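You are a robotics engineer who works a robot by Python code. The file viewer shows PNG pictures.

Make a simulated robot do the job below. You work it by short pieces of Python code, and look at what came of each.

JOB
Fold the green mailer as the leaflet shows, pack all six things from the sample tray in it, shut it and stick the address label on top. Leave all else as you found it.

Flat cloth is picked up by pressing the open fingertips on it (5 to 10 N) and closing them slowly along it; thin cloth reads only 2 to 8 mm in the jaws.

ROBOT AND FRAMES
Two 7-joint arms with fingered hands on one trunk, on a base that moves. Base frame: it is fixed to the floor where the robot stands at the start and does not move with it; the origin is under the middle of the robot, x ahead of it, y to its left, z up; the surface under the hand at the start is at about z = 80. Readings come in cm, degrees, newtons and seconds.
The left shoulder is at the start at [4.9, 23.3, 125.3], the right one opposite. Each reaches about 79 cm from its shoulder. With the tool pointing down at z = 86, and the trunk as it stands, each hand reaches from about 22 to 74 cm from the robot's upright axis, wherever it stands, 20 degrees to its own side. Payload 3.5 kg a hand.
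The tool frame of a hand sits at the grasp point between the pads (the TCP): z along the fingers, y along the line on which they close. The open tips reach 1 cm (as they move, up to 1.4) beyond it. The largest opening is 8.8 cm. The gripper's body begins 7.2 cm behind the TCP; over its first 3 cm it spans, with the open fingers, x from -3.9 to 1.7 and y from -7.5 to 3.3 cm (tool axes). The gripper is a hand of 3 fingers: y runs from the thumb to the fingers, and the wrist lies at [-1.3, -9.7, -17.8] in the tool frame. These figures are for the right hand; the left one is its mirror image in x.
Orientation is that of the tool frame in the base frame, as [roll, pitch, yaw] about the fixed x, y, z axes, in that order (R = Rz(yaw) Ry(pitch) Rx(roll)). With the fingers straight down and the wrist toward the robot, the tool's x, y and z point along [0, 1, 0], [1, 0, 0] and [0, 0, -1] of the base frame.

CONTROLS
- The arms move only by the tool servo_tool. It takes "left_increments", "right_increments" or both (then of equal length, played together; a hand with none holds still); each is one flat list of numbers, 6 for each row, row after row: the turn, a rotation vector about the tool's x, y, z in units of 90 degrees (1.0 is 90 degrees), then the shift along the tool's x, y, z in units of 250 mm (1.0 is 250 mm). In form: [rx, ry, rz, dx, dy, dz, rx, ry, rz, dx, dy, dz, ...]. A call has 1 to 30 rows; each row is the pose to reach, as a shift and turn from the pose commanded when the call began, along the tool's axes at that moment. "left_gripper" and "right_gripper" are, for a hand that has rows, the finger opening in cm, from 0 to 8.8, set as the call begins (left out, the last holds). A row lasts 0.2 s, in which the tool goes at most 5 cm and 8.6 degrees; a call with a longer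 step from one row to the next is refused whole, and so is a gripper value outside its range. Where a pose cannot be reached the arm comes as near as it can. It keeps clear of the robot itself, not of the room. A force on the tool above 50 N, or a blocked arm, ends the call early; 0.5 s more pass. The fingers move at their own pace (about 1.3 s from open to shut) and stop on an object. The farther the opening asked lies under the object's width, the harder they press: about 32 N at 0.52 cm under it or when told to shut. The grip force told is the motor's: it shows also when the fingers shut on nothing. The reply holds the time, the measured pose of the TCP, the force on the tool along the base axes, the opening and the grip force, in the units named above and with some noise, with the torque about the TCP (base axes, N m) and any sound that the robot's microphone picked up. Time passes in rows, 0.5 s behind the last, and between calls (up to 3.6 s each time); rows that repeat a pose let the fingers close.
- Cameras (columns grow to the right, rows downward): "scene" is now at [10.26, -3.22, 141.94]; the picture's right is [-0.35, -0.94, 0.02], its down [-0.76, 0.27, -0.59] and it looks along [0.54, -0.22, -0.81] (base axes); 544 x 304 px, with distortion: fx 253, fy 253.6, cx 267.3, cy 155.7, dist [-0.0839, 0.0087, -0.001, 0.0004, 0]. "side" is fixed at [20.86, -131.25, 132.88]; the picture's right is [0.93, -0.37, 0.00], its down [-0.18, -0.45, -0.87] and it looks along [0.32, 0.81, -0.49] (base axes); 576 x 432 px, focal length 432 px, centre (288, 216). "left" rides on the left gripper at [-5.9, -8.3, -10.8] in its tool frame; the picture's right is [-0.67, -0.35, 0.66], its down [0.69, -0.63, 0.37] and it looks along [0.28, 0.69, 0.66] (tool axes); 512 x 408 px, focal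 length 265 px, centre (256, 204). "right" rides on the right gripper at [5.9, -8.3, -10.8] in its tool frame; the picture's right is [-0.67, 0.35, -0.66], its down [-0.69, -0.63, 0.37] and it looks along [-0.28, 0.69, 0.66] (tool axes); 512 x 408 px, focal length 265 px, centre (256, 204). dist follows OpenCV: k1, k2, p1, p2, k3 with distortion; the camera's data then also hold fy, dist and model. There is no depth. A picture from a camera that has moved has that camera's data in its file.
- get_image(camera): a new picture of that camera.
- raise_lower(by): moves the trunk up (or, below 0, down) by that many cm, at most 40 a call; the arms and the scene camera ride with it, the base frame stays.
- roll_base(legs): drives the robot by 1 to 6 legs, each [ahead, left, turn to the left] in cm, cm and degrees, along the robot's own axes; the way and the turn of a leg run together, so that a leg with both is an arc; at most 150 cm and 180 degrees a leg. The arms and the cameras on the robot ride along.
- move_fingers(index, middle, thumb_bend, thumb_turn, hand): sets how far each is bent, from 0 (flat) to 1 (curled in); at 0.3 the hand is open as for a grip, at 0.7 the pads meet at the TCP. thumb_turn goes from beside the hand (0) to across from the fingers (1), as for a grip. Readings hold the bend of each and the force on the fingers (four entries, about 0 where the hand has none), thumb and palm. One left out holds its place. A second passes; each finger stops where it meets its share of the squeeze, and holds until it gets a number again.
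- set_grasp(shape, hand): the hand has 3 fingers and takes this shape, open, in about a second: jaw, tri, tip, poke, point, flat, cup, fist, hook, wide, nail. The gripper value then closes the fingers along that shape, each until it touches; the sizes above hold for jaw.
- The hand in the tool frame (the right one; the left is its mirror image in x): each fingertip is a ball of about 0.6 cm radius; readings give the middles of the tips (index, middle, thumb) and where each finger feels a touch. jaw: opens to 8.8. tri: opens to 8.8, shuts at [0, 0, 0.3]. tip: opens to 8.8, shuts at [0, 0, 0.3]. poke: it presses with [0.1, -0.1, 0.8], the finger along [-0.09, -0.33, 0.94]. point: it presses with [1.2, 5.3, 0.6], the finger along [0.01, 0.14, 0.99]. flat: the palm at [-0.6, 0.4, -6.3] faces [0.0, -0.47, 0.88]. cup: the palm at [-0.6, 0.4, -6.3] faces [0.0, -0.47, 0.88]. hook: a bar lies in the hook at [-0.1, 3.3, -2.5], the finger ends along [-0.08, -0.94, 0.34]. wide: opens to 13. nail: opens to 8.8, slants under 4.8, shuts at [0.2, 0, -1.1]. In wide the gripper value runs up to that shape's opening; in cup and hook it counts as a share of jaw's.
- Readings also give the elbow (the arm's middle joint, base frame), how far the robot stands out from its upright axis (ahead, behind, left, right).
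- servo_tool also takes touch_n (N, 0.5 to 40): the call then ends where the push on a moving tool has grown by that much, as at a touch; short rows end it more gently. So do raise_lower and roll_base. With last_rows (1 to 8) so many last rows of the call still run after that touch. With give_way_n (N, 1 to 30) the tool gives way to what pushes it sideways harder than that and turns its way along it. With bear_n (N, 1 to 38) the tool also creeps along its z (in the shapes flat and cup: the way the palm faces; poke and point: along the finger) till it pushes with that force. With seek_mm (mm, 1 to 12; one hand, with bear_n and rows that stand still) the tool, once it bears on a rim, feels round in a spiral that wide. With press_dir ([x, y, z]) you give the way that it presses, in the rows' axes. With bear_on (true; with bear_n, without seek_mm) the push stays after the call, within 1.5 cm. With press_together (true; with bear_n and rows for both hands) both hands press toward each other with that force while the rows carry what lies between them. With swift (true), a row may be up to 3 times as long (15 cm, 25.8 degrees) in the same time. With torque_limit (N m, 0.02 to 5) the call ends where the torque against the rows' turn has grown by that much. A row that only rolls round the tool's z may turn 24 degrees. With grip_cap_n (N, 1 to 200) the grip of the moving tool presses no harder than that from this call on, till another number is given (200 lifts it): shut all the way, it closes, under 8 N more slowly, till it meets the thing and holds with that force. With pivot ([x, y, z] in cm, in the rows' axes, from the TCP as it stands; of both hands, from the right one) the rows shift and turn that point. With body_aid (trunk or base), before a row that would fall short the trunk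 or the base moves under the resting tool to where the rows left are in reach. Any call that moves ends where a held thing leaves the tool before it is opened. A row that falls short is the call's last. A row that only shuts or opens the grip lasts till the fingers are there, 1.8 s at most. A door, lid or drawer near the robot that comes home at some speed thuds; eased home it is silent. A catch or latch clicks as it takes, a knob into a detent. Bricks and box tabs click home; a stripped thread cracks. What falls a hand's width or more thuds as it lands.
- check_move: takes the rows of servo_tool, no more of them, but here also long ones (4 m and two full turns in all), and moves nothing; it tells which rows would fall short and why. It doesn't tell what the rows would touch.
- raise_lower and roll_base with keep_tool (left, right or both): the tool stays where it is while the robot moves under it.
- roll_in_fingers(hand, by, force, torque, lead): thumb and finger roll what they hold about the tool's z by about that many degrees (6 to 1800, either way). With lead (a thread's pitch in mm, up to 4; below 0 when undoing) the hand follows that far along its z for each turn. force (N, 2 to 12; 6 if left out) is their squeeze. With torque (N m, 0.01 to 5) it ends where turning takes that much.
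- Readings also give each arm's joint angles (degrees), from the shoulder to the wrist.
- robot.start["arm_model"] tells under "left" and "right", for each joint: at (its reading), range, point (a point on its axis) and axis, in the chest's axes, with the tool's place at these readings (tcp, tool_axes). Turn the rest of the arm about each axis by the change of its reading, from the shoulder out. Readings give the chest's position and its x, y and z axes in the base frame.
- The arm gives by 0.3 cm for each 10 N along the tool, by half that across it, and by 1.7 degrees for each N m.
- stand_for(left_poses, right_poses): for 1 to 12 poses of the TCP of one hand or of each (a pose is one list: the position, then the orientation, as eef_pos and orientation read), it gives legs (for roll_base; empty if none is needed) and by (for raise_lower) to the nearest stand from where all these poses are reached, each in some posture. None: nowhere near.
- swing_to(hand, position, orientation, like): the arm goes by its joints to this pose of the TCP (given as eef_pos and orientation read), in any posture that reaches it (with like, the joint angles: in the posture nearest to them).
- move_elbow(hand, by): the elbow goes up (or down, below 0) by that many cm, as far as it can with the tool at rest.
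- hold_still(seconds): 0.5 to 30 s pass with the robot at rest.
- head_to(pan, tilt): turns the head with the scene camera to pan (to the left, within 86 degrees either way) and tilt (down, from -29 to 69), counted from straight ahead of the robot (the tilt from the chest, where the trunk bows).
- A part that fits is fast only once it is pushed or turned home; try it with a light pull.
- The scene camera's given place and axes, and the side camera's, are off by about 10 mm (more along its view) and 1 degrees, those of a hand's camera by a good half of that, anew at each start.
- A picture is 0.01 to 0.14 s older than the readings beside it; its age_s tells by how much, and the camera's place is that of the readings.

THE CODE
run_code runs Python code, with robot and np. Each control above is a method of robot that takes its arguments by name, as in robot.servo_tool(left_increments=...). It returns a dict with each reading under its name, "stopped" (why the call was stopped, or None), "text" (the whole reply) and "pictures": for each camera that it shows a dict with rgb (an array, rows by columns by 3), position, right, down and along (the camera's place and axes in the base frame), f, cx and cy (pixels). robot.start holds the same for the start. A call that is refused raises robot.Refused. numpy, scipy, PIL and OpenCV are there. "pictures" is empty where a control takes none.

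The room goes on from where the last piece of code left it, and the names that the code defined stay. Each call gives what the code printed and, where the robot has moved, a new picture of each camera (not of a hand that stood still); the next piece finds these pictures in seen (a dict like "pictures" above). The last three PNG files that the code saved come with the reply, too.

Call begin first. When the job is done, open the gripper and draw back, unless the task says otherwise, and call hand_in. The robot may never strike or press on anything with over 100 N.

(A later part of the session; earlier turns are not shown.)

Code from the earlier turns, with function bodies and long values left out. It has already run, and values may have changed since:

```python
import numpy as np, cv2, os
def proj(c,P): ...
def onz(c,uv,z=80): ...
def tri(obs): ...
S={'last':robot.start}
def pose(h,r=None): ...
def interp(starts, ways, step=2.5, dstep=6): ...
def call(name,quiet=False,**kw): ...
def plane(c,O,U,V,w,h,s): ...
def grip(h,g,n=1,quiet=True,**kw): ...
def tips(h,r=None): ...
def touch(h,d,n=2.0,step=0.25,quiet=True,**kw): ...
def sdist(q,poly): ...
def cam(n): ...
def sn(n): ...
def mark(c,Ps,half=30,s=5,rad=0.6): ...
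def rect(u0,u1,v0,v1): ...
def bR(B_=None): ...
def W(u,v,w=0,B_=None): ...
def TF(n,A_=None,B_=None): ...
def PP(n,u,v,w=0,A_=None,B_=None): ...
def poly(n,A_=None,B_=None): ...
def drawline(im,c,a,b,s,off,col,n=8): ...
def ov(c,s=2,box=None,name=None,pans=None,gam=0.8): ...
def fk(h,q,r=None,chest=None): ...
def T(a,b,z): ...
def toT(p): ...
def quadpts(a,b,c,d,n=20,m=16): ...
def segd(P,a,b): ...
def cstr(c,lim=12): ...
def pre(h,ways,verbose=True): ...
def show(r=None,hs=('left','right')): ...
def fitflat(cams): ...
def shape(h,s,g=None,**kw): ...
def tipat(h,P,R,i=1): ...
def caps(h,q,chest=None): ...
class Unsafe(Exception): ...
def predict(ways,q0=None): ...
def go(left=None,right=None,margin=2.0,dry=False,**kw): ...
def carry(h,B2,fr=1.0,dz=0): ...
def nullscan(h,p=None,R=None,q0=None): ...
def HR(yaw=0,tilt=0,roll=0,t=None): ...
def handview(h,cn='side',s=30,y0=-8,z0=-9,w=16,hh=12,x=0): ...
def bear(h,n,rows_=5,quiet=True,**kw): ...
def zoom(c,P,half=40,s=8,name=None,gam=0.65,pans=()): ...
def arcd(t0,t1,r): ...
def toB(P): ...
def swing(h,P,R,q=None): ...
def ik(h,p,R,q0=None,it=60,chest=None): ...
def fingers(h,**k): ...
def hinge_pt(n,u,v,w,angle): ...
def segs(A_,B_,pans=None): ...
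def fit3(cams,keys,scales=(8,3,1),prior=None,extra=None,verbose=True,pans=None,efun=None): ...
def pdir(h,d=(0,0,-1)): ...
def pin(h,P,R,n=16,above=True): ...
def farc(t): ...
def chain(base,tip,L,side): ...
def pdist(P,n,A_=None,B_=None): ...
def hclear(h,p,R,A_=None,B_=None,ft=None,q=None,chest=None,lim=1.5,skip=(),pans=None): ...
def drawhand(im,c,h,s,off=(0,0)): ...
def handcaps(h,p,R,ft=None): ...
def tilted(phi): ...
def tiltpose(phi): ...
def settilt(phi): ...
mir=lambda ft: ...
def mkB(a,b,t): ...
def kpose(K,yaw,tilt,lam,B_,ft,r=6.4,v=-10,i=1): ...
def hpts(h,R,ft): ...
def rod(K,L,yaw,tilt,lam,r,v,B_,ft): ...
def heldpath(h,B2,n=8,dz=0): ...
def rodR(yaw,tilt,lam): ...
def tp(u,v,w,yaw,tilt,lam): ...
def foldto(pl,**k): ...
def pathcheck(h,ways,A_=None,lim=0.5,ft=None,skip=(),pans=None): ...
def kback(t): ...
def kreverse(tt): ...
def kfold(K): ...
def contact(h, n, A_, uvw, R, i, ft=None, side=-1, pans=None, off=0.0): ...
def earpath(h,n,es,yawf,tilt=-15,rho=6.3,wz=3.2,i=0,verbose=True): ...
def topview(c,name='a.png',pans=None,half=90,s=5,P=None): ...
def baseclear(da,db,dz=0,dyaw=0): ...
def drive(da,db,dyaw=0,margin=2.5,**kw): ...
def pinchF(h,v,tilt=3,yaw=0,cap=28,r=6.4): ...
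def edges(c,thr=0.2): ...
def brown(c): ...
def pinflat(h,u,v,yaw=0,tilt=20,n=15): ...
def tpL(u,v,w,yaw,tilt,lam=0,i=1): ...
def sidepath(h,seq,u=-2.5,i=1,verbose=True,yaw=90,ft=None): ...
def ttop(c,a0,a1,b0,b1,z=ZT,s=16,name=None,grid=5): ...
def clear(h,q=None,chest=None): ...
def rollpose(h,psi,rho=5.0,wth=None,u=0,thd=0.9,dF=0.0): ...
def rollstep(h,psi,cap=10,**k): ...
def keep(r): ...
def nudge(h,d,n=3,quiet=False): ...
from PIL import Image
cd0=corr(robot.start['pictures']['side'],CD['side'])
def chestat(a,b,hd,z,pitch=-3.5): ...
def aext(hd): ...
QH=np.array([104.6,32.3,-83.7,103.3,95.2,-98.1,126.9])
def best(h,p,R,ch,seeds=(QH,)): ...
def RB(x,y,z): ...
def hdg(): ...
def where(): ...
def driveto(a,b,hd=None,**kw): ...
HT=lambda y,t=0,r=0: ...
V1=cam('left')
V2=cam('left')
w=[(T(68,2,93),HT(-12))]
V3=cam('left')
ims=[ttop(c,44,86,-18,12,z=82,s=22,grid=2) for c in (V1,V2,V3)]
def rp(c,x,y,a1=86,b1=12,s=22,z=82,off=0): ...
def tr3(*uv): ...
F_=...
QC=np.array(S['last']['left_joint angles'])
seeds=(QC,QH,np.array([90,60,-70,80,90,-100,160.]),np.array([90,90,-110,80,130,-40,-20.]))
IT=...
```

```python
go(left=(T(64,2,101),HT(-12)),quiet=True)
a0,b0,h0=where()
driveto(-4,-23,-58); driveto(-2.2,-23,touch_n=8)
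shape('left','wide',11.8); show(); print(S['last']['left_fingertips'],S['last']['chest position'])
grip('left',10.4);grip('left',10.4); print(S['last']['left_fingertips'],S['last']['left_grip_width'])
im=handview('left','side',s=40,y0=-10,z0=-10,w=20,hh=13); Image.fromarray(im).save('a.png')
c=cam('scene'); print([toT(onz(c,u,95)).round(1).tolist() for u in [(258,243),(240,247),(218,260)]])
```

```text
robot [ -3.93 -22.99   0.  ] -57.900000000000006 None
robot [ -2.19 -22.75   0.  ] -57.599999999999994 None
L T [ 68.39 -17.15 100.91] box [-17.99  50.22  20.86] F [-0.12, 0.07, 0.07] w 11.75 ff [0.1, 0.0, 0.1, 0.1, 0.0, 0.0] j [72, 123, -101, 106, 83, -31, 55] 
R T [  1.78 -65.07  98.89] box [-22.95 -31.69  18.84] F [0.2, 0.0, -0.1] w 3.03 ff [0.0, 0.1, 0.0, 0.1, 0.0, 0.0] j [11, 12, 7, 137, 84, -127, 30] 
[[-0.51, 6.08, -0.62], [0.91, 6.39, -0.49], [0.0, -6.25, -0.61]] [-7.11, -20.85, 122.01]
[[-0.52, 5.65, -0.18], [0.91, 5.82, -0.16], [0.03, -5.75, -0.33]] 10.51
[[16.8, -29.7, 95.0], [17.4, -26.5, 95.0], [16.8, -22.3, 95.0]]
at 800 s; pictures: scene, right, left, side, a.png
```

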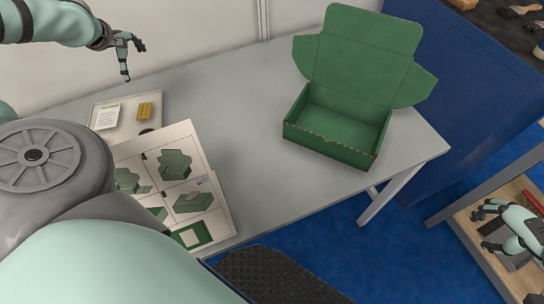

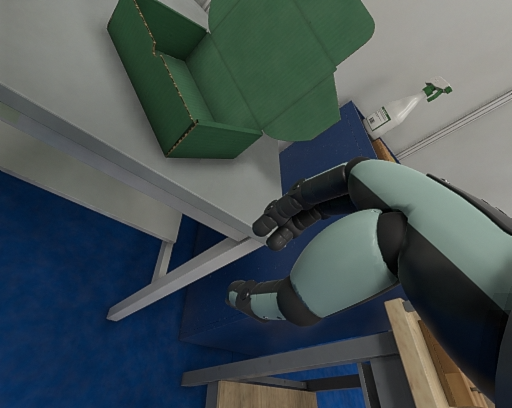

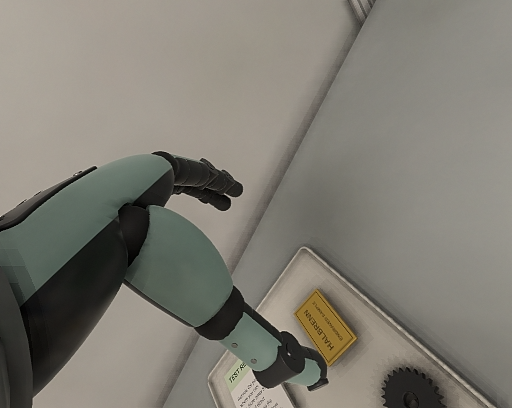

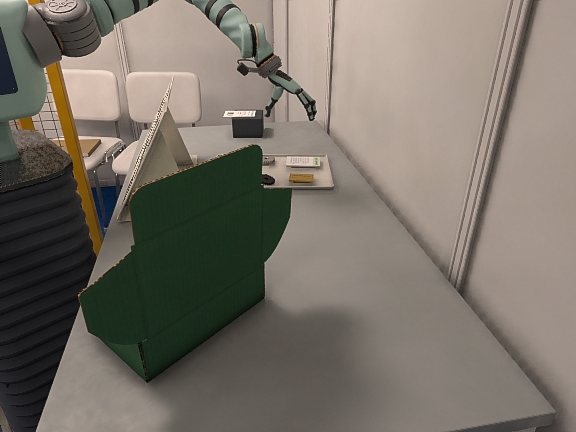

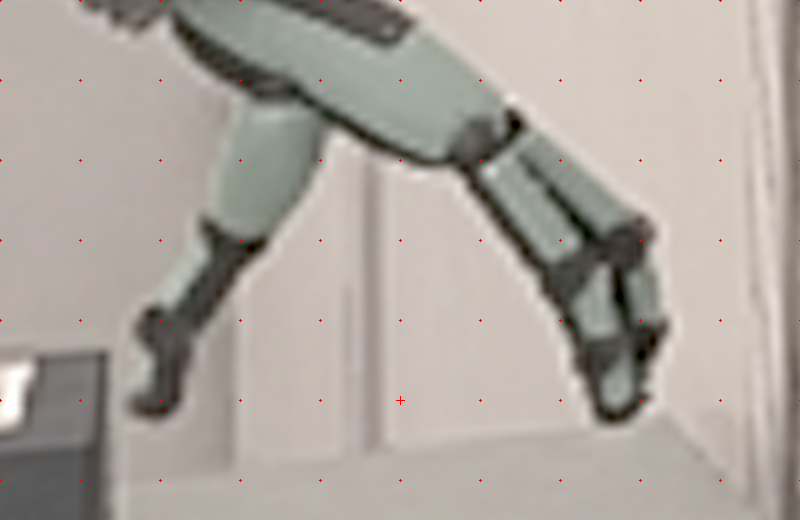

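```python
def align(h,z,half=8,s=45,name='a.png',c=None,ctr=None):
    c=c or cam(h); p,R=pose(h); t=toT(p) if ctr is None else ctr; a1,b1=t[0]+half,t[1]+half
    im=plane(c,T(a1,b1,z),T(0,-1,0),T(-1,0,0),2*half,2*half,s); im=(255*(im/255.)**0.8).astype(np.uint8).copy()
    px=lambda q:(int((b1-q[1])*s),int((a1-q[0])*s))
    for q in toT(tips(h)): cv2.circle(im,px(q),int(.6*s),(255,0,0),1)
    cv2.drawMarker(im,px(toT(p)),(255,0,0),cv2.MARKER_CROSS,15,1)
    for ga in range(int(a1-2*half)+1,int(a1)+1):
        cv2.putText(im,'%d'%ga,(2,px((ga,0))[1]+4),0,0.4,(0,0,255),1)
        for gb in range(int(np.ceil(b1-2*half)),int(np.floor(b1))+1): cv2.circle(im,px((ga,gb)),1,(0,0,255),-1)
    for gb in range(int(np.ceil(b1-2*half)),int(np.floor(b1))+1): cv2.putText(im,'%d'%gb,(px((0,gb))[0]-10,12),0,0.4,(0,0,255),1)
    if name: Image.fromarray(im).save(name)
    return im
grip('left',11.8);grip('left',11.8)
R=HT(-12.3); w=[(T(74,0,92),R),(T(76.35,.7,85),R)]
print(go(left=w,dry=True)); go(left=w); align('left',81.3); print(toT(tips('left')))
```

```text
DRY left ikerr 0.7 [-13  92 -38  60 151 -11 -20] leaflet:9.3(upper) wall:11.7(palm) table:9.8(palm) mutual 37.0
[]
L T [76.24  0.65 85.08] box [-26.82  67.55   5.03] F [0.2, 0.0, 0.0] w 11.75 ff [0.0, 0.1, 0.0, 0.0, 0.1, 0.1] j [-3, 96, -57, 61, 5, 10, 121] 
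[[82.34 -1.24 85.72]
 [82.82  0.04 85.74]
 [69.89  2.02 85.73]]
at 805 s; pictures: scene, left, side, a.png
```

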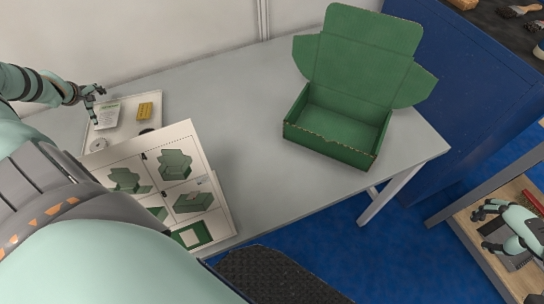

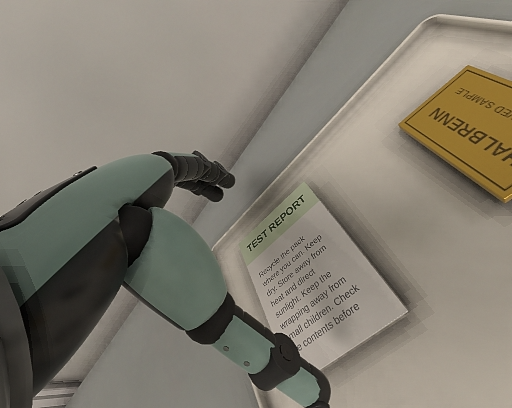

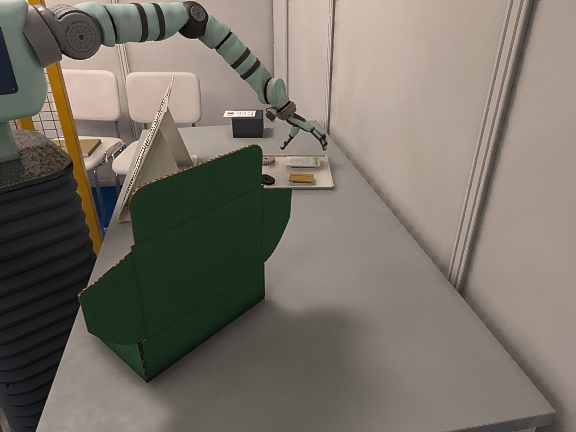

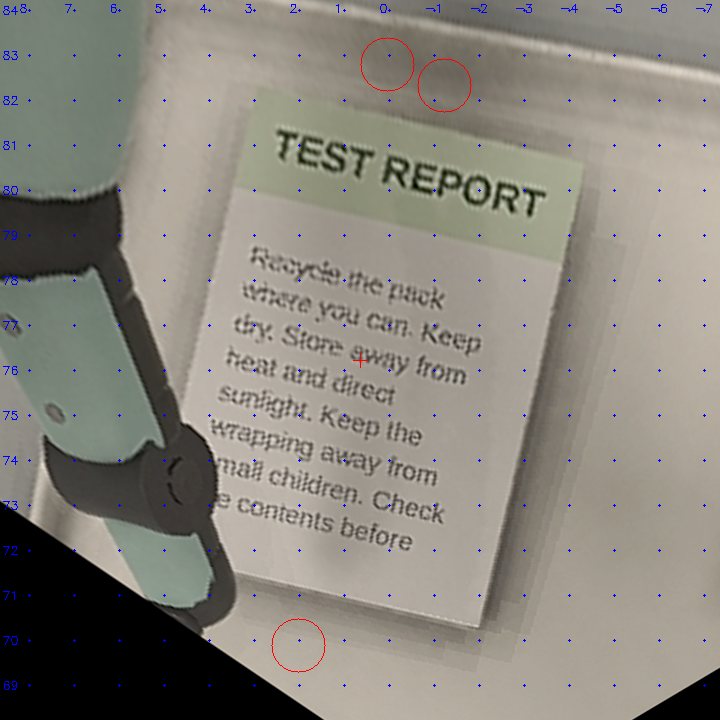

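```python
go(left=(T(76.3,.5,82.3),R),quiet=True)
r=touch('left',[0,0,-2.8],n=2.0,step=.15); show(hs=('left',)); print(toT(tips('left')), r['left_touch'] if 'left_touch' in r else None)
align('left',81.3)
```

```text
L T [76.51  0.58 80.39] box [-26.6   67.72   0.34] F [-0.2, 0.6, 0.5] w 11.78 ff [0.0, 0.4, 0.0, 0.0, 0.2, 0.0] j [2, 87, -60, 52, 2, 11, 120] leaflet:6.5(upper) table:5.2(palm)
STOPPED stopped in row 15 (left hand): the force on the tool changed by as much as was asked; the commanded pose now lies on the row's lin
[[82.61 -1.3  81.04]
 [83.08 -0.03 81.06]
 [70.14  1.96 81.16]] [None, [0.54, 6.91, 0.02], None]
at 809 s; pictures: scene, left, side, a.png
```

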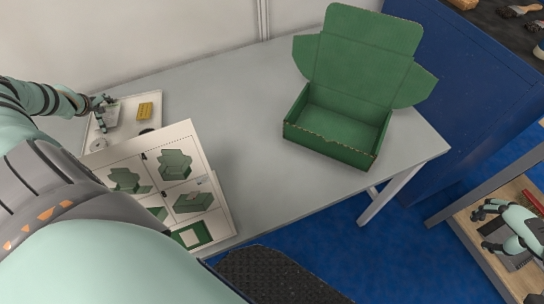

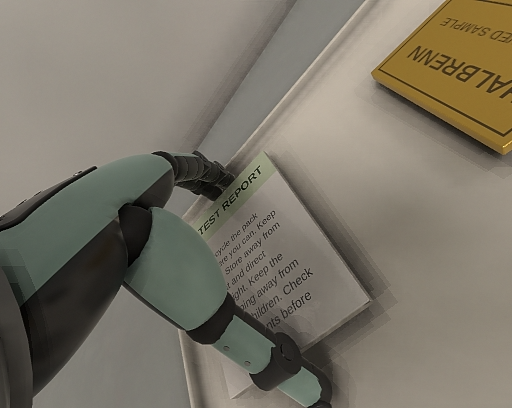

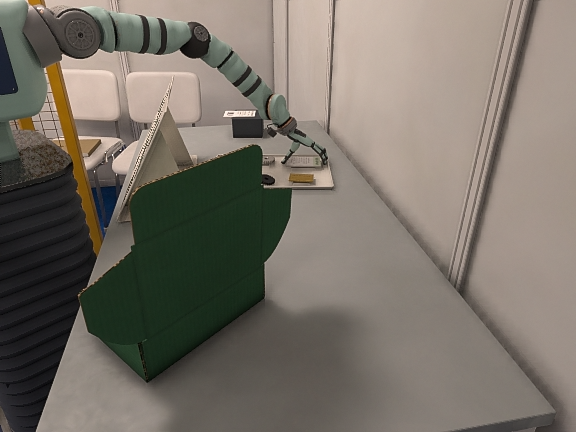

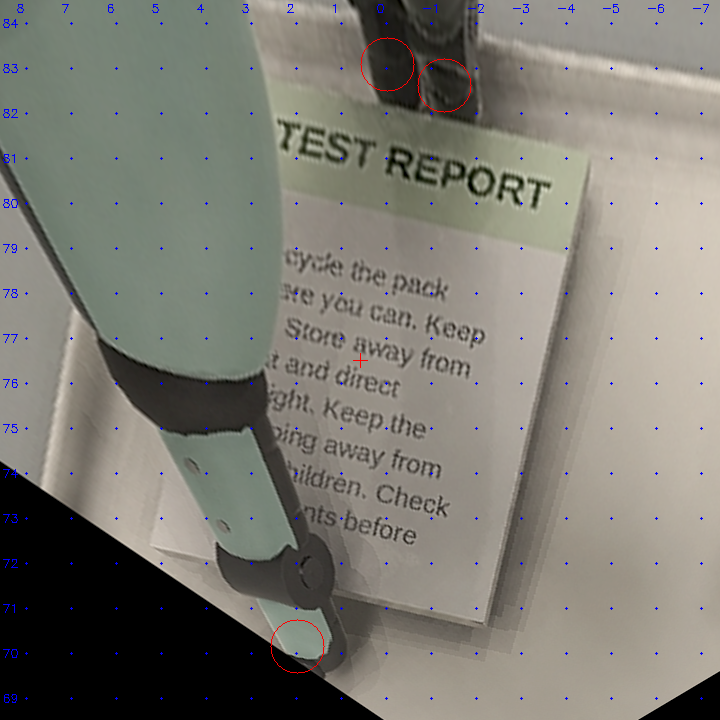

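```python
p,_=pose('left'); go(left=(p+T(-.05,0,.45),R),quiet=True)
grip('left',10.9,grip_cap_n=6); print(toT(tips('left')),S['last']['left_finger forces'])
grip('left',0,grip_cap_n=6); show(hs=('left',)); print(toT(tips('left')),S['last']['left_touch'],S['last']['left_finger_force'])
p,_=pose('left'); go(left=(p+[0,0,3],R),step=.8); print(S['last']['left_touch'])
ov(cam('side'),8,(255,115,345,195),'a.png',pans=(),gam=.9)
```

```text
[[82.03 -1.22 81.06]
 [82.61  0.09 81.11]
 [70.83  1.8  81.17]] [1.8, 0.0, 0.0, 0.1, 1.9, 0.1]
L T [76.44  0.52 80.78] box [-26.6   67.63   0.73] F [-0.07, 0.17, 0.81] w 10.68 ff [3.9, 0.4, 0.0, 0.0, 4.0, 0.1] j [1, 88, -60, 53, 3, 10, 120] leaflet:6.9(upper) table:5.6(palm)
[[82.01 -1.21 81.05]
 [82.4   0.21 81.04]
 [70.73  1.78 81.02]] [[-0.49, 5.26, -0.8], [0.91, 5.31, -0.3], [0.01, -5.19, -0.76]] 5.5
L T [76.36  0.67 83.93] box [-26.76  67.66   3.88] F [-0.2, 0.2, -0.9] w 10.61 ff [3.6, 0.9, 0.0, 0.1, 4.3, 0.0] j [0, 94, -60, 59, 5, 10, 121] 
[[-0.47, 5.34, -0.69], [0.98, 5.35, -0.23], [0.04, -5.2, -0.78]]
at 813 s; pictures: scene, left, side, a.png
```

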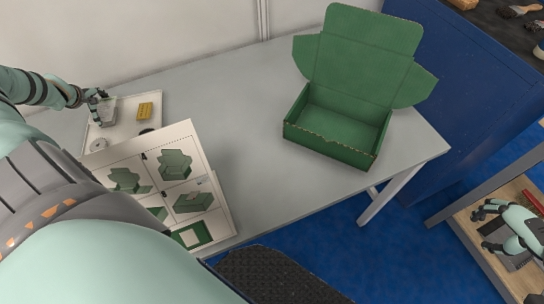

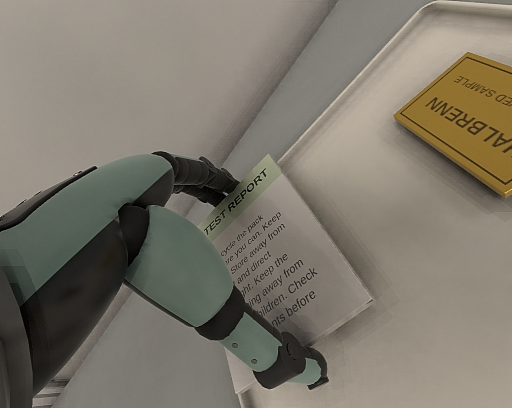

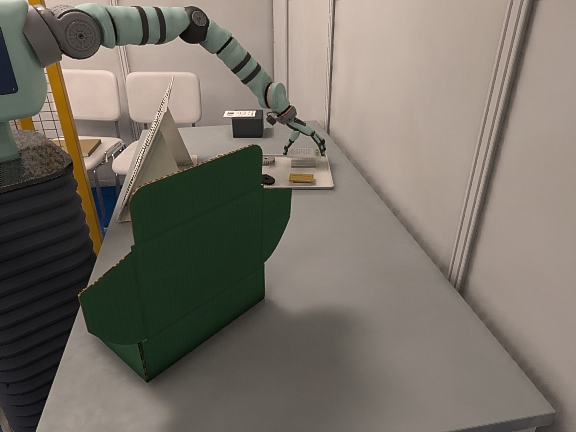

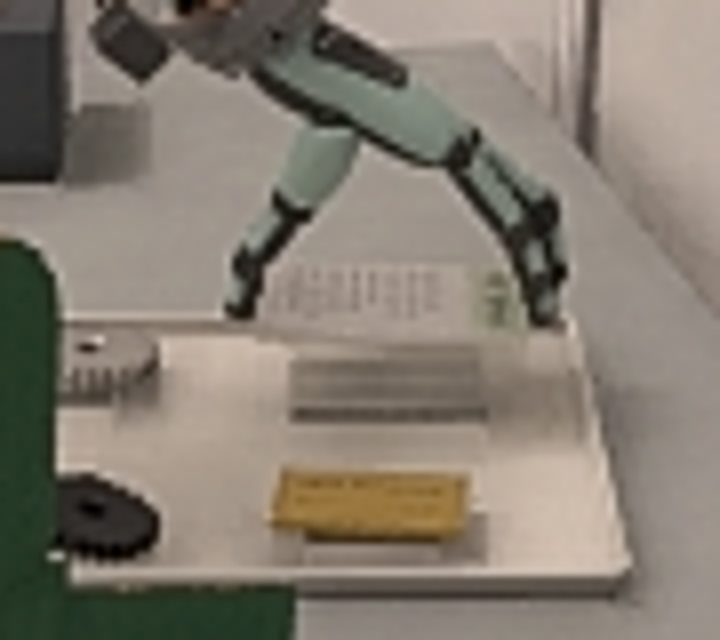

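```python
w=[(T(72,-3,94),HT(-15)),(T(62,-22,99),HT(-45)),(T(52,-42,99),HT(-80))]
print(go(left=w,dry=True), pathcheck('left',w,lim=3))
go(left=w,step=2.0,dstep=4); print(S['last']['left_touch'])
for y in(-50,-60,-75,-90):
    Rp=HR(y); P=W(.7,0,1.0); q,e=ik('left',P,Rp); print(y,q.astype(int),round(e,1),hclear('left',P,Rp,q=q,lim=2.0))
```

```text
DRY left ikerr 0.0 [-46 144  13 108  43   4  77] leaflet:7.0(cam) table:11.2(palm) mutual 37.3
[] {}
L T [ 51.94 -42.05  98.85] box [-9.09 21.73 18.8 ] F [-0.5, -0.4, 0.1] w 10.48 ff [3.1, 1.1, 0.0, 0.0, 4.0, 0.1] j [-55, 133, 29, 107, 110, -11, 10] 
[[-0.5, 5.26, -0.6], [0.89, 5.38, -0.07], [-0.02, -5.18, -0.65]]
-50 [-62 141  38 116   4 -10 105] 23.7 {'base/idx2': 0.4, 'base/th2': 0.5, 'base/mid1': 1.6, 'base/th1': 1.9, 'base/mid2': 0.2, 'base/idx1': 1.8, 'F/cam': 2.0, 'K/mid1': 2.0, 'table/idx2': 0.7, 'table/mid2': 0.5, 'table/th2': 0.8}
-60 [-63 139  37 114  87   4   5] 24.5 {'base/idx2': 0.4, 'base/th2': 0.5, 'base/mid1': 1.6, 'base/th1': 1.9, 'base/mid2': 0.2, 'base/idx1': 1.8, 'F/cam': 1.9, 'table/idx2': 0.7, 'table/mid2': 0.5, 'table/th2': 0.8}
-75 [-63 143  39 113 157  -2 -70] 23.9 {'base/idx2': 0.4, 'base/th2': 0.5, 'base/mid1': 1.6, 'base/th1': 1.9, 'base/mid2': 0.2, 'base/idx1': 1.8, 'table/idx2': 0.7, 'table/mid2': 0.5, 'table/th2': 0.8}
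-90 [-63 144  42 109 158 -15 -75] 24.5 {'base/idx2': 0.4, 'base/th2': 0.5, 'base/mid1': 1.6, 'base/th1': 1.9, 'base/mid2': 0.2, 'base/idx1': 1.8, 'L/wrist': 1.8, 'table/idx2': 0.7, 'table/mid2': 0.5, 'table/th2': 0.8}
at 821 s; pictures: scene, left, side
```

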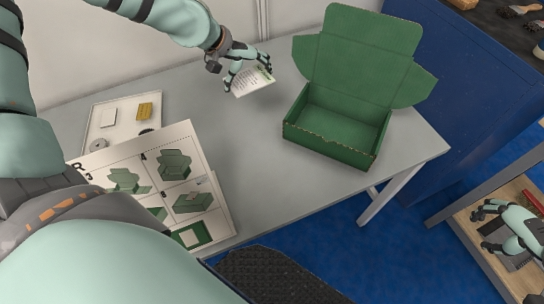

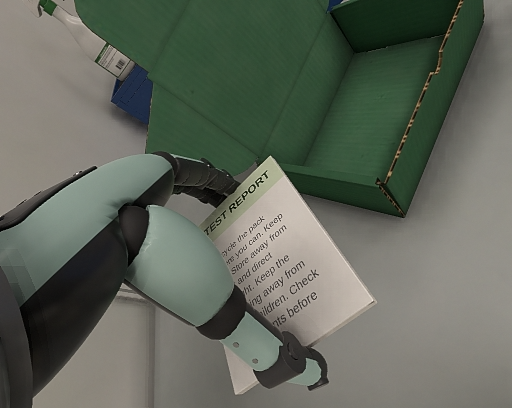

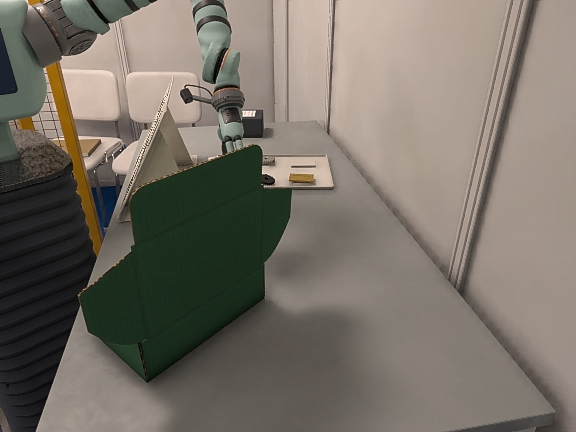

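```python
def nulls(h,p=None,R=None,q0=None,n=30,st=12,chest=None):
    if p is None: p,R=pose(h)
    q0=np.array(S['last'][h+'_joint angles'] if q0 is None else q0,float); out=[(0,q0)]
    for sg in(-1,1):
        q=q0.copy(); prev=None
        for i in range(n):
            pts,tp,tR,ax=fk(h,q,chest=chest); J=np.vstack([np.cross(ax,tp-pts).T/25,ax.T]); nv=np.linalg.svd(J)[2][-1]
            if prev is None:
                if (fk(h,q+nv,chest=chest)[0][3][2]-pts[3][2])*sg<0: nv=-nv
            elif nv@prev<0: nv=-nv
            prev=nv; q2,e=ik(h,p,R,q+nv*st,chest=chest)
            if e>.5 or np.abs(q2-q).max()<1: break
            q=q2; out.append((sg*(i+1),q))
    return sorted(out,key=lambda o:o[0])
for i,q in nulls('left')[::2]: print(i,toT(fk('left',q)[0][3]).round(0),q.astype(int),cstr(clear('left',q)))
for y in (-50,-75):
  for q0 in (QH,QC):
    q,e=ik('left',W(.7,0,1),HR(y),q0); print(y,q.astype(int),round(e,1),toT(fk('left',q)[0][3]).round(0),cstr(clear('left',q)))
```

```text
-2 [ 47. -10. 134.] [-65 130  43 106 102 -18  18] leaflet:8.7(cam)
0 [ 46. -11. 136.] [-55 133  29 107 110 -11  10] leaflet:8.5(cam)
2 [ 46. -13. 137.] [-51 138  23 107 126  -7  -3] leaflet:8.7(cam)
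4 [ 45. -13. 137.] [-50 140  20 107 143  -5 -20] leaflet:8.7(cam)
6 [ 45. -14. 138.] [-49 141  18 107 160  -4 -36] leaflet:8.8(cam)
8 [ 45. -14. 138.] [-48 142  17 107 172  -4 -48] leaflet:8.8(cam)
10 [ 45. -14. 138.] [-48 142  17 107 172  -4 -48] leaflet:8.7(cam)
12 [ 45. -14. 138.] [-48 142  17 107 172  -4 -48] leaflet:8.7(cam)
14 [ 45. -14. 138.] [-48 142  17 107 172  -4 -48] leaflet:8.7(cam)
16 [ 45. -14. 138.] [-48 142  17 107 172  -4 -48] leaflet:8.7(cam)
18 [ 45. -14. 138.] [-48 142  17 107 172  -4 -48] leaflet:8.7(cam)
20 [ 45. -14. 138.] [-48 142  17 107 172  -4 -48] leaflet:8.7(cam)
22 [ 45. -14. 138.] [-48 142  17 107 172  -4 -48] leaflet:8.7(cam)
24 [ 45. -14. 138.] [-48 142  17 107 172  -4 -48] leaflet:8.7(cam)
26 [ 45. -14. 138.] [-48 142  17 107 172  -4 -48] leaflet:8.7(cam)
28 [ 45. -14. 138.] [-48 142  17 107 172  -4 -48] leaflet:8.7(cam)
30 [ 45. -14. 138.] [-48 142  17 107 172  -4 -48] leaflet:8.7(cam)
-50 [ 69  41 -93  66  98 -23   0] 0.0 [ 45. -30. 114.] leaflet:4.0(upper) table:5.9(palm)
-50 [  92   28 -143   65   63   13   55] 0.0 [ 40. -37. 122.] leaflet:11.3(upper) table:5.9(palm)
-75 [ 61  34 -70  49 125 -51 -47] 0.0 [ 43. -30. 110.] leaflet:0.2(upper) table:5.9(palm)
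-75 [  87   25 -144   49   24   40   62] 0.0 [ 40. -37. 119.] leaflet:9.5(upper) table:5.9(palm)
at 821 s; pictures: none, as the robot has not moved
```

```python
def predq(h,w,q=None,p0=None):
    path=interp({h:p0 or pose(h)},{h:[(np.array(p,float),R) for p,R in w]},2,5)[h]; em=0; cl=99
    for p,R in path:
        q,e=ik(h,p,R,q); em=max(em,e); cl=min(cl,clear(h,q)['leaflet'][0])
    return q,em,cl
for P,y in [((58,-30,99),-60),((62,-22,99),-45),((66,-28,95),-50),((66,-25,90),-50),((70,-25,92),-50),((68,-35,92),-60),((72,-25,92),-60),((62,-40,92),-60)]:
    w=[(T(*P),HT(y))]; q,em,cl=predq('left',w); ns=nulls('left',*w[0],q0=q)
    print(P,y,q.astype(int),round(em,1),round(cl,1),'|',ns[0][1].astype(int),toT(fk('left',ns[0][1])[0][3]).round(0),ns[-1][1].astype(int),toT(fk('left',ns[-1][1])[0][3]).round(0))
```

```text
(58, -30, 99) -60 [-28 140 -17 114 100  11  23] 0.0 7.1 | [-22 132 -17 114 164   2 -40] [ 44.  -6. 139.] [-32 147 -19 114  96  19  28] [ 42. -13. 142.]
(62, -22, 99) -45 [-22 140 -34 113 102  15  26] 0.0 7.1 | [ -3 130 -42 114 172   3 -46] [ 43.  -2. 139.] [-31 147 -33 112  97  25  32] [ 42. -12. 142.]
(66, -28, 95) -50 [-55 124  12  94 106  -4  20] 0.0 8.5 | [-66 119  28  94  95 -11  29] [ 47.  -3. 132.] [-53 127   7  95 164  -1 -35] [ 47.  -7. 134.]
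(66, -25, 90) -50 [-63 135   1  92  96  18  28] 1.0 8.0 | [-63 135   1  92  96  18  28] [ 47. -11. 133.] [-63 135   1  92  96  18  28] [ 47. -11. 133.]
(70, -25, 92) -50 [-63 123  15  88 161  -4 -35] 2.3 8.5 | [-63 123  15  88 161  -4 -35] [ 47.  -5. 132.] [-63 123  15  88 161  -4 -35] [ 47.  -5. 132.]
(68, -35, 92) -60 [-63 137  17  89 160  -2 -30] 4.1 9.0 | [-63 137  17  89 160  -2 -30] [ 47. -13. 134.] [-63 137  17  89 160  -2 -30] [ 47. -13. 134.]
(72, -25, 92) -60 [-63 121  19  85 161 -11 -43] 4.6 8.6 | [-63 121  19  85 161 -11 -43] [ 47.  -4. 132.] [-63 121  19  85 161 -11 -43] [ 47.  -4. 132.]
(62, -40, 92) -60 [-63 144  17  93 124   5   7] 2.1 9.2 | [-63 144  17  93 124   5   7] [ 46. -16. 134.] [-63 144  17  93 124   5   7] [ 46. -16. 134.]
at 821 s; pictures: none, as the robot has not moved
```

```python
def simswing(h,q1,n=16,pr=False):
    q0=np.array(S['last'][h+'_joint angles']); p0,R0=pose(h); o=dict(leaflet=99,wall=99,zmin=999,tilt=0,dev=0,box=99)
    p1=fk(h,q1)[1]
    for f in np.linspace(0,1,n):
        q=q0+(q1-q0)*f; pts,p,R,_=fk(h,q); c=clear(h,q); o['leaflet']=min(o['leaflet'],c['leaflet'][0]); o['wall']=min(o['wall'],c['wall'][0]); o['zmin']=min(o['zmin'],p[2])
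        o['tilt']=max(o['tilt'],np.degrees(np.arccos(-R[2,2]))); o['dev']=max(o['dev'],np.linalg.norm(p-(p0+(p1-p0)*f)))
        hc=hclear(h,p,R,q=q,lim=10); o['box']=min([o['box']]+[v for k,v in hc.items() if not k.startswith('table')])
        if pr: print(round(f,2),toT(p).round(0),round(np.degrees(np.arccos(-R[2,2]))))
    return {k:round(float(v),1) for k,v in o.items()}
q0=np.array(S['last']['left_joint angles'])
for P,y in [((52,-42,101),-80),((55,-38,103),-70),((58,-30,103),-60),((60,-25,103),-45)]:
    qa,e=ik('left',T(*P),HT(y),np.array([80,80,-90,107,100,-40,20.]))
    for i,q in nulls('left',T(*P),HT(y),qa)[::3]:
        print(P,q.astype(int),simswing('left',q,10))
```

```text
code138:6: RuntimeWarning: invalid value encountered in arccos
  o['tilt']=max(o['tilt'],np.degrees(np.arccos(-R[2,2]))); o['dev']=max(o['dev'],np.linalg.norm(p-(p0+(p1-p0)*f)))
(52, -42, 101) [  34    8   37  114   95 -164   37] {'leaflet': -4.9, 'wall': 29.2, 'zmin': 98.9, 'tilt': 5.2, 'dev': 17.9, 'box': 99.0}
(52, -42, 101) [  25   25   24  114   92 -137   33] {'leaflet': -5.0, 'wall': 29.9, 'zmin': 98.9, 'tilt': 4.3, 'dev': 15.6, 'box': 99.0}
(52, -42, 101) [  19   45   11  113   92 -111   32] {'leaflet': -4.9, 'wall': 30.6, 'zmin': 98.9, 'tilt': 3.8, 'dev': 13.5, 'box': 99.0}
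(52, -42, 101) [ 17  65  -2 113  92 -85  31] {'leaflet': 1.3, 'wall': 31.1, 'zmin': 98.9, 'tilt': 3.7, 'dev': 11.7, 'box': 99.0}
(52, -42, 101) [ 23  84 -20 113  93 -62  29] {'leaflet': 7.9, 'wall': 31.5, 'zmin': 98.9, 'tilt': 4.1, 'dev': 10.6, 'box': 99.0}
(52, -42, 101) [ 40  94 -46 114  93 -48  28] {'leaflet': 8.5, 'wall': 31.2, 'zmin': 98.9, 'tilt': 4.9, 'dev': 11.0, 'box': 99.0}
(52, -42, 101) [ 63  97 -72 115  93 -40  28] {'leaflet': 8.5, 'wall': 30.2, 'zmin': 98.9, 'tilt': 5.8, 'dev': 12.3, 'box': 99.0}
(52, -42, 101) [ 86  97 -99 115  92 -33  27] {'leaflet': 8.5, 'wall': 29.1, 'zmin': 98.9, 'tilt': 6.5, 'dev': 13.6, 'box': 99.0}
(52, -42, 101) [ 108   95 -126  115   91  -26   27] {'leaflet': 8.5, 'wall': 28.1, 'zmin': 98.9, 'tilt': 7.7, 'dev': 14.5, 'box': 99.0}
(52, -42, 101) [ 124   90 -146  114   91  -18   26] {'leaflet': 8.5, 'wall': 27.7, 'zmin': 98.4, 'tilt': 12.2, 'dev': 14.8, 'box': 99.0}
(55, -38, 103) [  31   17   38  116  100 -164   47] {'leaflet': -5.2, 'wall': 29.7, 'zmin': 98.9, 'tilt': 3.3, 'dev': 15.2, 'box': 99.0}
(55, -38, 103) [  23   29   29  115   95 -141   42] {'leaflet': -4.6, 'wall': 30.0, 'zmin': 98.9, 'tilt': 3.8, 'dev': 13.5, 'box': 99.0}
(55, -38, 103) [  15   48   18  115   93 -114   39] {'leaflet': -4.9, 'wall': 30.7, 'zmin': 98.9, 'tilt': 3.5, 'dev': 11.3, 'box': 99.0}
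(55, -38, 103) [  9  68   7 114  93 -88  37] {'leaflet': 1.9, 'wall': 31.5, 'zmin': 98.9, 'tilt': 3.2, 'dev': 9.1, 'box': 99.0}
(55, -38, 103) [  9  89  -6 114  94 -62  36] {'leaflet': 8.5, 'wall': 32.1, 'zmin': 98.9, 'tilt': 3.2, 'dev': 7.3, 'box': 99.0}
(55, -38, 103) [ 23 101 -29 115  95 -46  34] {'leaflet': 8.5, 'wall': 31.9, 'zmin': 98.9, 'tilt': 4.1, 'dev': 7.5, 'box': 99.0}
(55, -38, 103) [ 47 105 -56 117  94 -41  34] {'leaflet': 8.5, 'wall': 30.8, 'zmin': 98.9, 'tilt': 5.5, 'dev': 9.2, 'box': 99.0}
(55, -38, 103) [ 71 105 -82 117  92 -38  34] {'leaflet': 8.5, 'wall': 29.6, 'zmin': 98.9, 'tilt': 6.7, 'dev': 11.2, 'box': 99.0}
(55, -38, 103) [  95  105 -108  117   91  -36   33] {'leaflet': 8.5, 'wall': 28.4, 'zmin': 98.9, 'tilt': 7.7, 'dev': 13.1, 'box': 99.0}
(55, -38, 103) [ 119  104 -135  116   90  -33   33] {'leaflet': 8.5, 'wall': 27.1, 'zmin': 98.9, 'tilt': 8.0, 'dev': 14.5, 'box': 99.0}
(58, -30, 103) [ 137  126 -146  117   90  -50   31] {'leaflet': 8.5, 'wall': 24.4, 'zmin': 98.9, 'tilt': 17.5, 'dev': 19.4, 'box': 99.0}
(58, -30, 103) [ 111  120 -125  119   91  -40   31] {'leaflet': 8.5, 'wall': 26.3, 'zmin': 98.9, 'tilt': 13.1, 'dev': 14.7, 'box': 99.0}
(58, -30, 103) [  84  118 -101  119   92  -35   31] {'leaflet': 8.5, 'wall': 27.9, 'zmin': 98.9, 'tilt': 10.5, 'dev': 11.4, 'box': 99.0}
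(58, -30, 103) [ 58 118 -77 119  94 -30  31] {'leaflet': 8.5, 'wall': 29.3, 'zmin': 98.9, 'tilt': 8.3, 'dev': 8.4, 'box': 99.0}
(58, -30, 103) [ 32 120 -53 119  96 -25  30] {'leaflet': 8.5, 'wall': 30.5, 'zmin': 98.9, 'tilt': 6.1, 'dev': 5.6, 'box': 99.0}
(58, -30, 103) [  6 125 -33 117 102 -16  25] {'leaflet': 8.5, 'wall': 31.3, 'zmin': 98.9, 'tilt': 3.7, 'dev': 2.6, 'box': 99.0}
(58, -30, 103) [ -6 132 -26 116 121  -6   6] {'leaflet': 8.2, 'wall': 31.3, 'zmin': 98.9, 'tilt': 2.3, 'dev': 0.7, 'box': 99.0}
(58, -30, 103) [ -9 135 -25 116 147  -4 -18] {'leaflet': 8.0, 'wall': 31.3, 'zmin': 98.9, 'tilt': 1.8, 'dev': 0.4, 'box': 99.0}
(58, -30, 103) [-11 136 -25 116 172  -3 -44] {'leaflet': 7.8, 'wall': 31.3, 'zmin': 98.9, 'tilt': 2.0, 'dev': 0.7, 'box': 99.0}
(58, -30, 103) [-11 137 -25 116 181  -3 -52] {'leaflet': 7.7, 'wall': 31.3, 'zmin': 98.9, 'tilt': 2.1, 'dev': 0.9, 'box': 99.0}
(58, -30, 103) [-11 137 -25 116 181  -3 -52] {'leaflet': 7.7, 'wall': 31.3, 'zmin': 98.9, 'tilt': 2.1, 'dev': 0.9, 'box': 99.0}
(58, -30, 103) [-11 137 -25 116 181  -3 -52] {'leaflet': 7.7, 'wall': 31.3, 'zmin': 98.9, 'tilt': 2.1, 'dev': 0.9, 'box': 99.0}
(58, -30, 103) [-11 137 -25 116 181  -3 -52] {'leaflet': 7.7, 'wall': 31.3, 'zmin': 98.9, 'tilt': 2.1, 'dev': 0.9, 'box': 99.0}
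(60, -25, 103) [ 149  145 -144  118   84  -74   43] {'leaflet': 5.3, 'wall': 23.0, 'zmin': 98.9, 'tilt': 29.7, 'dev': 28.0, 'box': 99.0}
(60, -25, 103) [ 136  137 -140  119   84  -62   45] {'leaflet': 8.5, 'wall': 23.5, 'zmin': 98.9, 'tilt': 23.4, 'dev': 22.3, 'box': 99.0}
(60, -25, 103) [ 110  128 -124  120   83  -47   47] {'leaflet': 8.5, 'wall': 25.0, 'zmin': 98.9, 'tilt': 16.3, 'dev': 15.5, 'box': 99.0}
(60, -25, 103) [  83  124 -103  121   83  -37   49] {'leaflet': 8.5, 'wall': 26.6, 'zmin': 98.9, 'tilt': 12.2, 'dev': 11.2, 'box': 99.0}
(60, -25, 103) [ 56 124 -80 121  82 -30  50] {'leaflet': 8.5, 'wall': 27.8, 'zmin': 98.9, 'tilt': 9.2, 'dev': 7.7, 'box': 99.0}
(60, -25, 103) [ 29 127 -58 120  81 -21  53] {'leaflet': 8.5, 'wall': 28.6, 'zmin': 98.9, 'tilt': 6.5, 'dev': 4.4, 'box': 99.0}
(60, -25, 103) [  5 133 -42 119  73  -9  62] {'leaflet': 8.2, 'wall': 28.7, 'zmin': 98.9, 'tilt': 4.5, 'dev': 1.7, 'box': 99.0}
(60, -25, 103) [ -1 137 -38 119  50  -4  86] {'leaflet': 8.1, 'wall': 28.7, 'zmin': 98.9, 'tilt': 4.2, 'dev': 1.5, 'box': 99.0}
(60, -25, 103) [ -3 138 -38 119  25  -2 112] {'leaflet': 8.1, 'wall': 28.7, 'zmin': 98.9, 'tilt': 4.3, 'dev': 1.7, 'box': 99.0}
(60, -25, 103) [ -5 139 -37 119   0  -2 137] {'leaflet': 8.1, 'wall': 28.7, 'zmin': 98.9, 'tilt': 4.5, 'dev': 2.0, 'box': 99.0}
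(60, -25, 103) [ -6 140 -37 119 -25  -2 163] {'leaflet': 8.2, 'wall': 28.8, 'zmin': 98.9, 'tilt': 4.9, 'dev': 2.2, 'box': 99.0}
(60, -25, 103) [ -6 140 -36 119 -33  -3 172] {'leaflet': 8.2, 'wall': 28.7, 'zmin': 98.9, 'tilt': 5.0, 'dev': 2.3, 'box': 99.0}
at 821 s; pictures: none, as the robot has not moved
```

```python
swing('left',T(52,-42,101),HT(-80),[86,97,-99,115,92,-33,27]); print(S['last']['left_touch'])
for y in (-50,-60):
    Rp=HR(y); w=[(W(-1,6,17),HR(y)),(W(.6,0,12),Rp),(W(.6,0,1.2),Rp)]
    print(go(left=w,dry=True),pathcheck('left',w,lim=2.0))
```

```text
Traceback (most recent call last):
  File "code139", line 1, in <module>
    swing('left',T(52,-42,101),HT(-80),[86,97,-99,115,92,-33,27]); print(S['last']['left_touch'])
    ~~~~~^^^^^^^^^^^^^^^^^^^^^^^^^^^^^^^^^^^^^^^^^^^^^^^^^^^^^^^^
  File "code38", line 5, in swing
    r=keep(robot.swing_to(**a)); show(r,(h,)); return r
           ~~~~~~~~~~~~~~^^^^^
Refused: it found no way there; nothing moved
at 821 s; pictures: scene, side
```

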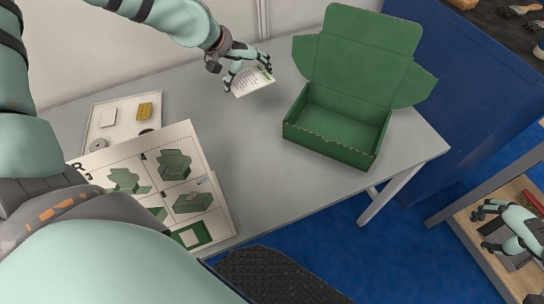

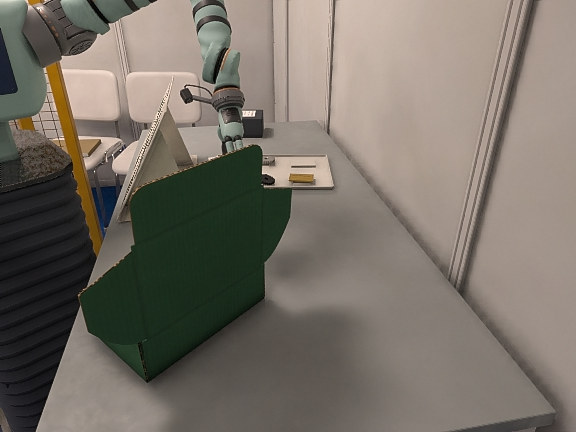

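```python
w=[(T(57,-31,105),HT(-62))]
print(go(left=w,dry=True)); go(left=w,step=2,dstep=4)
for i,q in nulls('left')[::2]: print(i,toT(fk('left',q)[0][3]).round(0),q.astype(int),cstr(clear('left',q)))
```

```text
DRY left ikerr 0.0 [  7 128 -31 118 111 -17  18] leaflet:8.2(cam) mutual 37.3
[]
L T [ 56.99 -31.07 104.8 ] box [-14.41  32.58  24.75] F [0.1, 0.4, -0.5] w 10.42 ff [3.2, 1.6, 0.1, 0.0, 4.7, 0.0] j [9, 128, -33, 118, 114, -17, 15] 
-16 [ 43.   5. 125.] [ 143  128 -147  119   93  -56   31] leaflet:10.4(cam)
-14 [ 43.   4. 128.] [ 128  123 -136  119   94  -49   31] leaflet:10.4(cam)
-12 [ 43.   4. 130.] [ 110  120 -121  120   95  -43   30] leaflet:10.4(cam)
-10 [ 43.   4. 132.] [  93  119 -105  121   96  -40   30] leaflet:10.4(cam)
-8 [ 43.   3. 133.] [ 75 118 -89 121  97 -36  29] leaflet:10.4(cam)
-6 [ 43.   2. 134.] [ 58 119 -73 121  99 -33  28] leaflet:10.4(cam)
-4 [ 43.   2. 135.] [ 40 120 -57 120 101 -29  27] leaflet:10.4(cam)
-2 [ 43.   1. 137.] [ 23 123 -43 119 104 -24  24] leaflet:10.4(cam)
0 [ 42.  -1. 139.] [  9 128 -33 118 114 -17  15] leaflet:10.6(cam)
2 [ 41.  -4. 141.] [  0 133 -28 118 127 -10   2] leaflet:10.4(cam)
4 [ 41.  -5. 142.] [ -4 136 -26 118 144  -7 -14] leaflet:10.4(cam)
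6 [ 41.  -6. 142.] [ -6 137 -26 117 161  -6 -30] leaflet:10.4(cam)
8 [ 41.  -6. 143.] [ -7 138 -26 117 172  -6 -41] leaflet:10.4(cam)
10 [ 41.  -6. 143.] [ -7 138 -26 117 172  -6 -41] leaflet:10.4(cam)
12 [ 41.  -6. 143.] [ -7 138 -26 117 172  -6 -41] leaflet:10.4(cam)
14 [ 41.  -6. 143.] [ -7 138 -26 117 172  -6 -41] leaflet:10.4(cam)
16 [ 41.  -6. 143.] [ -7 138 -26 117 172  -6 -41] leaflet:10.4(cam)
18 [ 41.  -6. 143.] [ -7 138 -26 117 172  -6 -41] leaflet:10.4(cam)
20 [ 41.  -6. 143.] [ -7 138 -26 117 172  -6 -41] leaflet:10.4(cam)
22 [ 41.  -6. 143.] [ -7 138 -26 117 172  -6 -41] leaflet:10.4(cam)
24 [ 41.  -6. 143.] [ -7 138 -26 117 172  -6 -41] leaflet:10.4(cam)
26 [ 41.  -6. 143.] [ -7 138 -26 117 172  -6 -41] leaflet:10.4(cam)
28 [ 41.  -6. 143.] [ -7 138 -26 117 172  -6 -41] leaflet:10.4(cam)
30 [ 41.  -6. 143.] [ -7 138 -26 117 172  -6 -41] leaflet:10.4(cam)
at 823 s; pictures: scene, left, side
```

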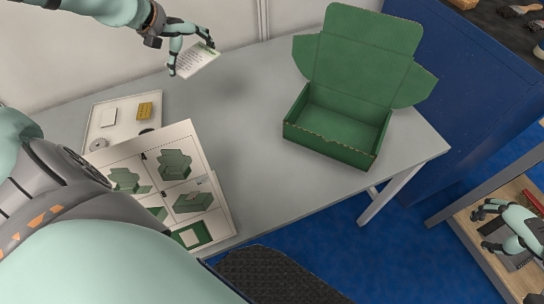

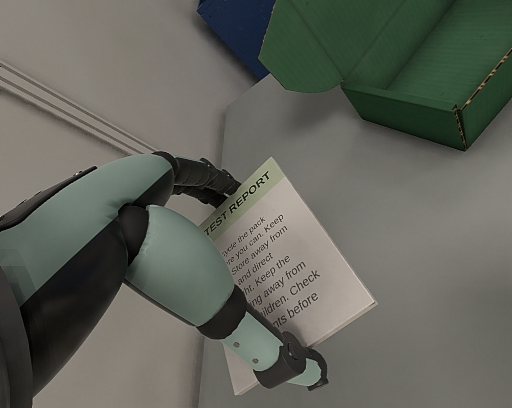

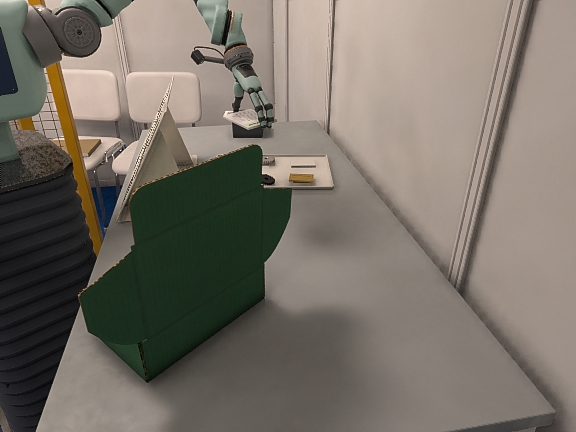

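```python
call('move_elbow',quiet=True,hand='left',by=-6.5); show(hs=('left',)); print(S['last']['left_touch'],toT(S['last']['left_elbow']))
for y in (-50,-60):
    Rp=HR(y); w=[(W(-3,16,22),HR(y+15)),(W(.6,0,13),Rp),(W(.6,0,1.2),Rp)]
    print(go(left=w,dry=True),pathcheck('left',w,lim=2.0))
```

```text
L T [ 56.97 -30.87 105.02] box [-14.57  32.7   24.97] F [0.6, 0.3, -0.5] w 10.28 ff [3.0, 1.4, 0.0, 0.0, 4.3, 0.0] j [62, 119, -77, 121, 100, -34, 27] 
[[-0.44, 5.22, -0.53], [1.02, 5.16, -0.1], [-0.11, -5.25, -0.61]] [ 42.9    2.78 134.14]
DRY left ikerr 0.0 [ 60  40 -75  66  89 -34   2] leaflet:1.0(upper) table:6.1(palm) mutual 31.0
[('left', 'leaflet', (1.0106172900159303, 'upper'))] {'base/mid2': (0.5, '35/35'), 'base/idx2': (0.6, '35/35'), 'base/th2': (0.7, '35/35'), 'base/mid1': (1.8, '35/35'), 'K/mid1': (2.0, '35/35'), 'table/idx2': (0.9, '35/35'), 'table/mid2': (0.8, '35/35')}
DRY left ikerr 0.0 [ 60  39 -72  61 105 -39 -21] leaflet:0.4(upper) table:6.1(palm) mutual 32.8
[('left', 'leaflet', (0.43770553840504434, 'upper'))] {'base/mid2': (0.5, '35/35'), 'base/idx2': (0.6, '35/35'), 'base/th2': (0.7, '35/35'), 'base/mid1': (1.8, '35/35'), 'table/idx2': (0.9, '35/35'), 'table/mid2': (0.8, '35/35')}
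at 824 s; pictures: scene, side
```

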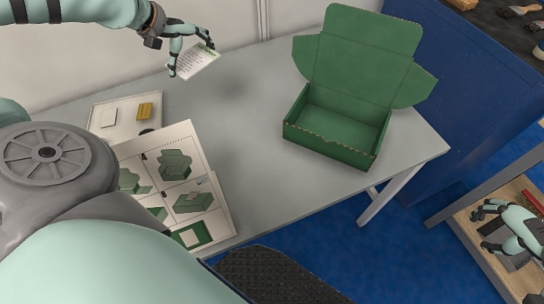

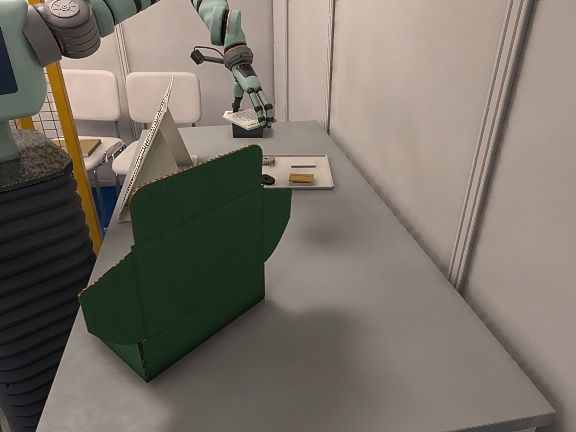

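```python
Rp=HR(-55); w=[(W(-3,16,22),HR(-40)),(W(.3,1,17),Rp)]
print(go(left=w,dry=True),pathcheck('left',w,lim=2.0)); go(left=w,step=2,dstep=4); print(toT(S['last']['left_elbow']))
call('move_elbow',quiet=True,hand='left',by=7); show(hs=('left',)); print(S['last']['left_touch'],toT(S['last']['left_elbow']))
w=[(W(.6,0,1.2),Rp)]; print(go(left=w,dry=True),pathcheck('left',w,lim=2.0))
cs=cam('scene'); cl=cam('left'); ov(cs,4,(260,0,460,190),'a.png'); ov(cl,2,None,'b.png')
```

```text
DRY left ikerr 0.0 [ 73  55 -73  84 103 -50   7] leaflet:8.8(upper) mutual 32.8
[] {}
L T [ 41.91 -62.5   96.79] box [ 0.42  1.04 16.74] F [0.6, 0.2, -1.3] w 10.29 ff [3.9, 2.2, 0.0, 0.0, 6.3, 0.0] j [75, 56, -76, 85, 103, -47, 7] 
[ 48.49 -25.43 121.  ]
L T [ 41.79 -62.62  96.81] box [ 0.44  0.87 16.76] F [0.6, -0.5, -0.5] w 10.36 ff [4.3, 1.9, 0.0, 0.1, 6.1, 0.0] j [94, 55, -107, 85, 119, -28, -4] 
[[-0.45, 5.27, -0.41], [0.9, 5.28, -0.08], [-0.13, -5.19, -0.59]] [ 47.03 -27.8  127.9 ]
DRY left ikerr 0.0 [  73   40 -100   64  118  -21  -19] leaflet:5.1(upper) table:6.1(palm) mutual 32.5
[] {'base/idx2': (0.6, '11/11'), 'base/mid2': (0.4, '11/11'), 'base/th2': (0.7, '11/11'), 'base/mid1': (1.8, '11/11'), 'table/idx2': (0.9, '11/11'), 'table/mid2': (0.7, '11/11')}
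at 830 s; pictures: scene, left, side, a.png, b.png
```

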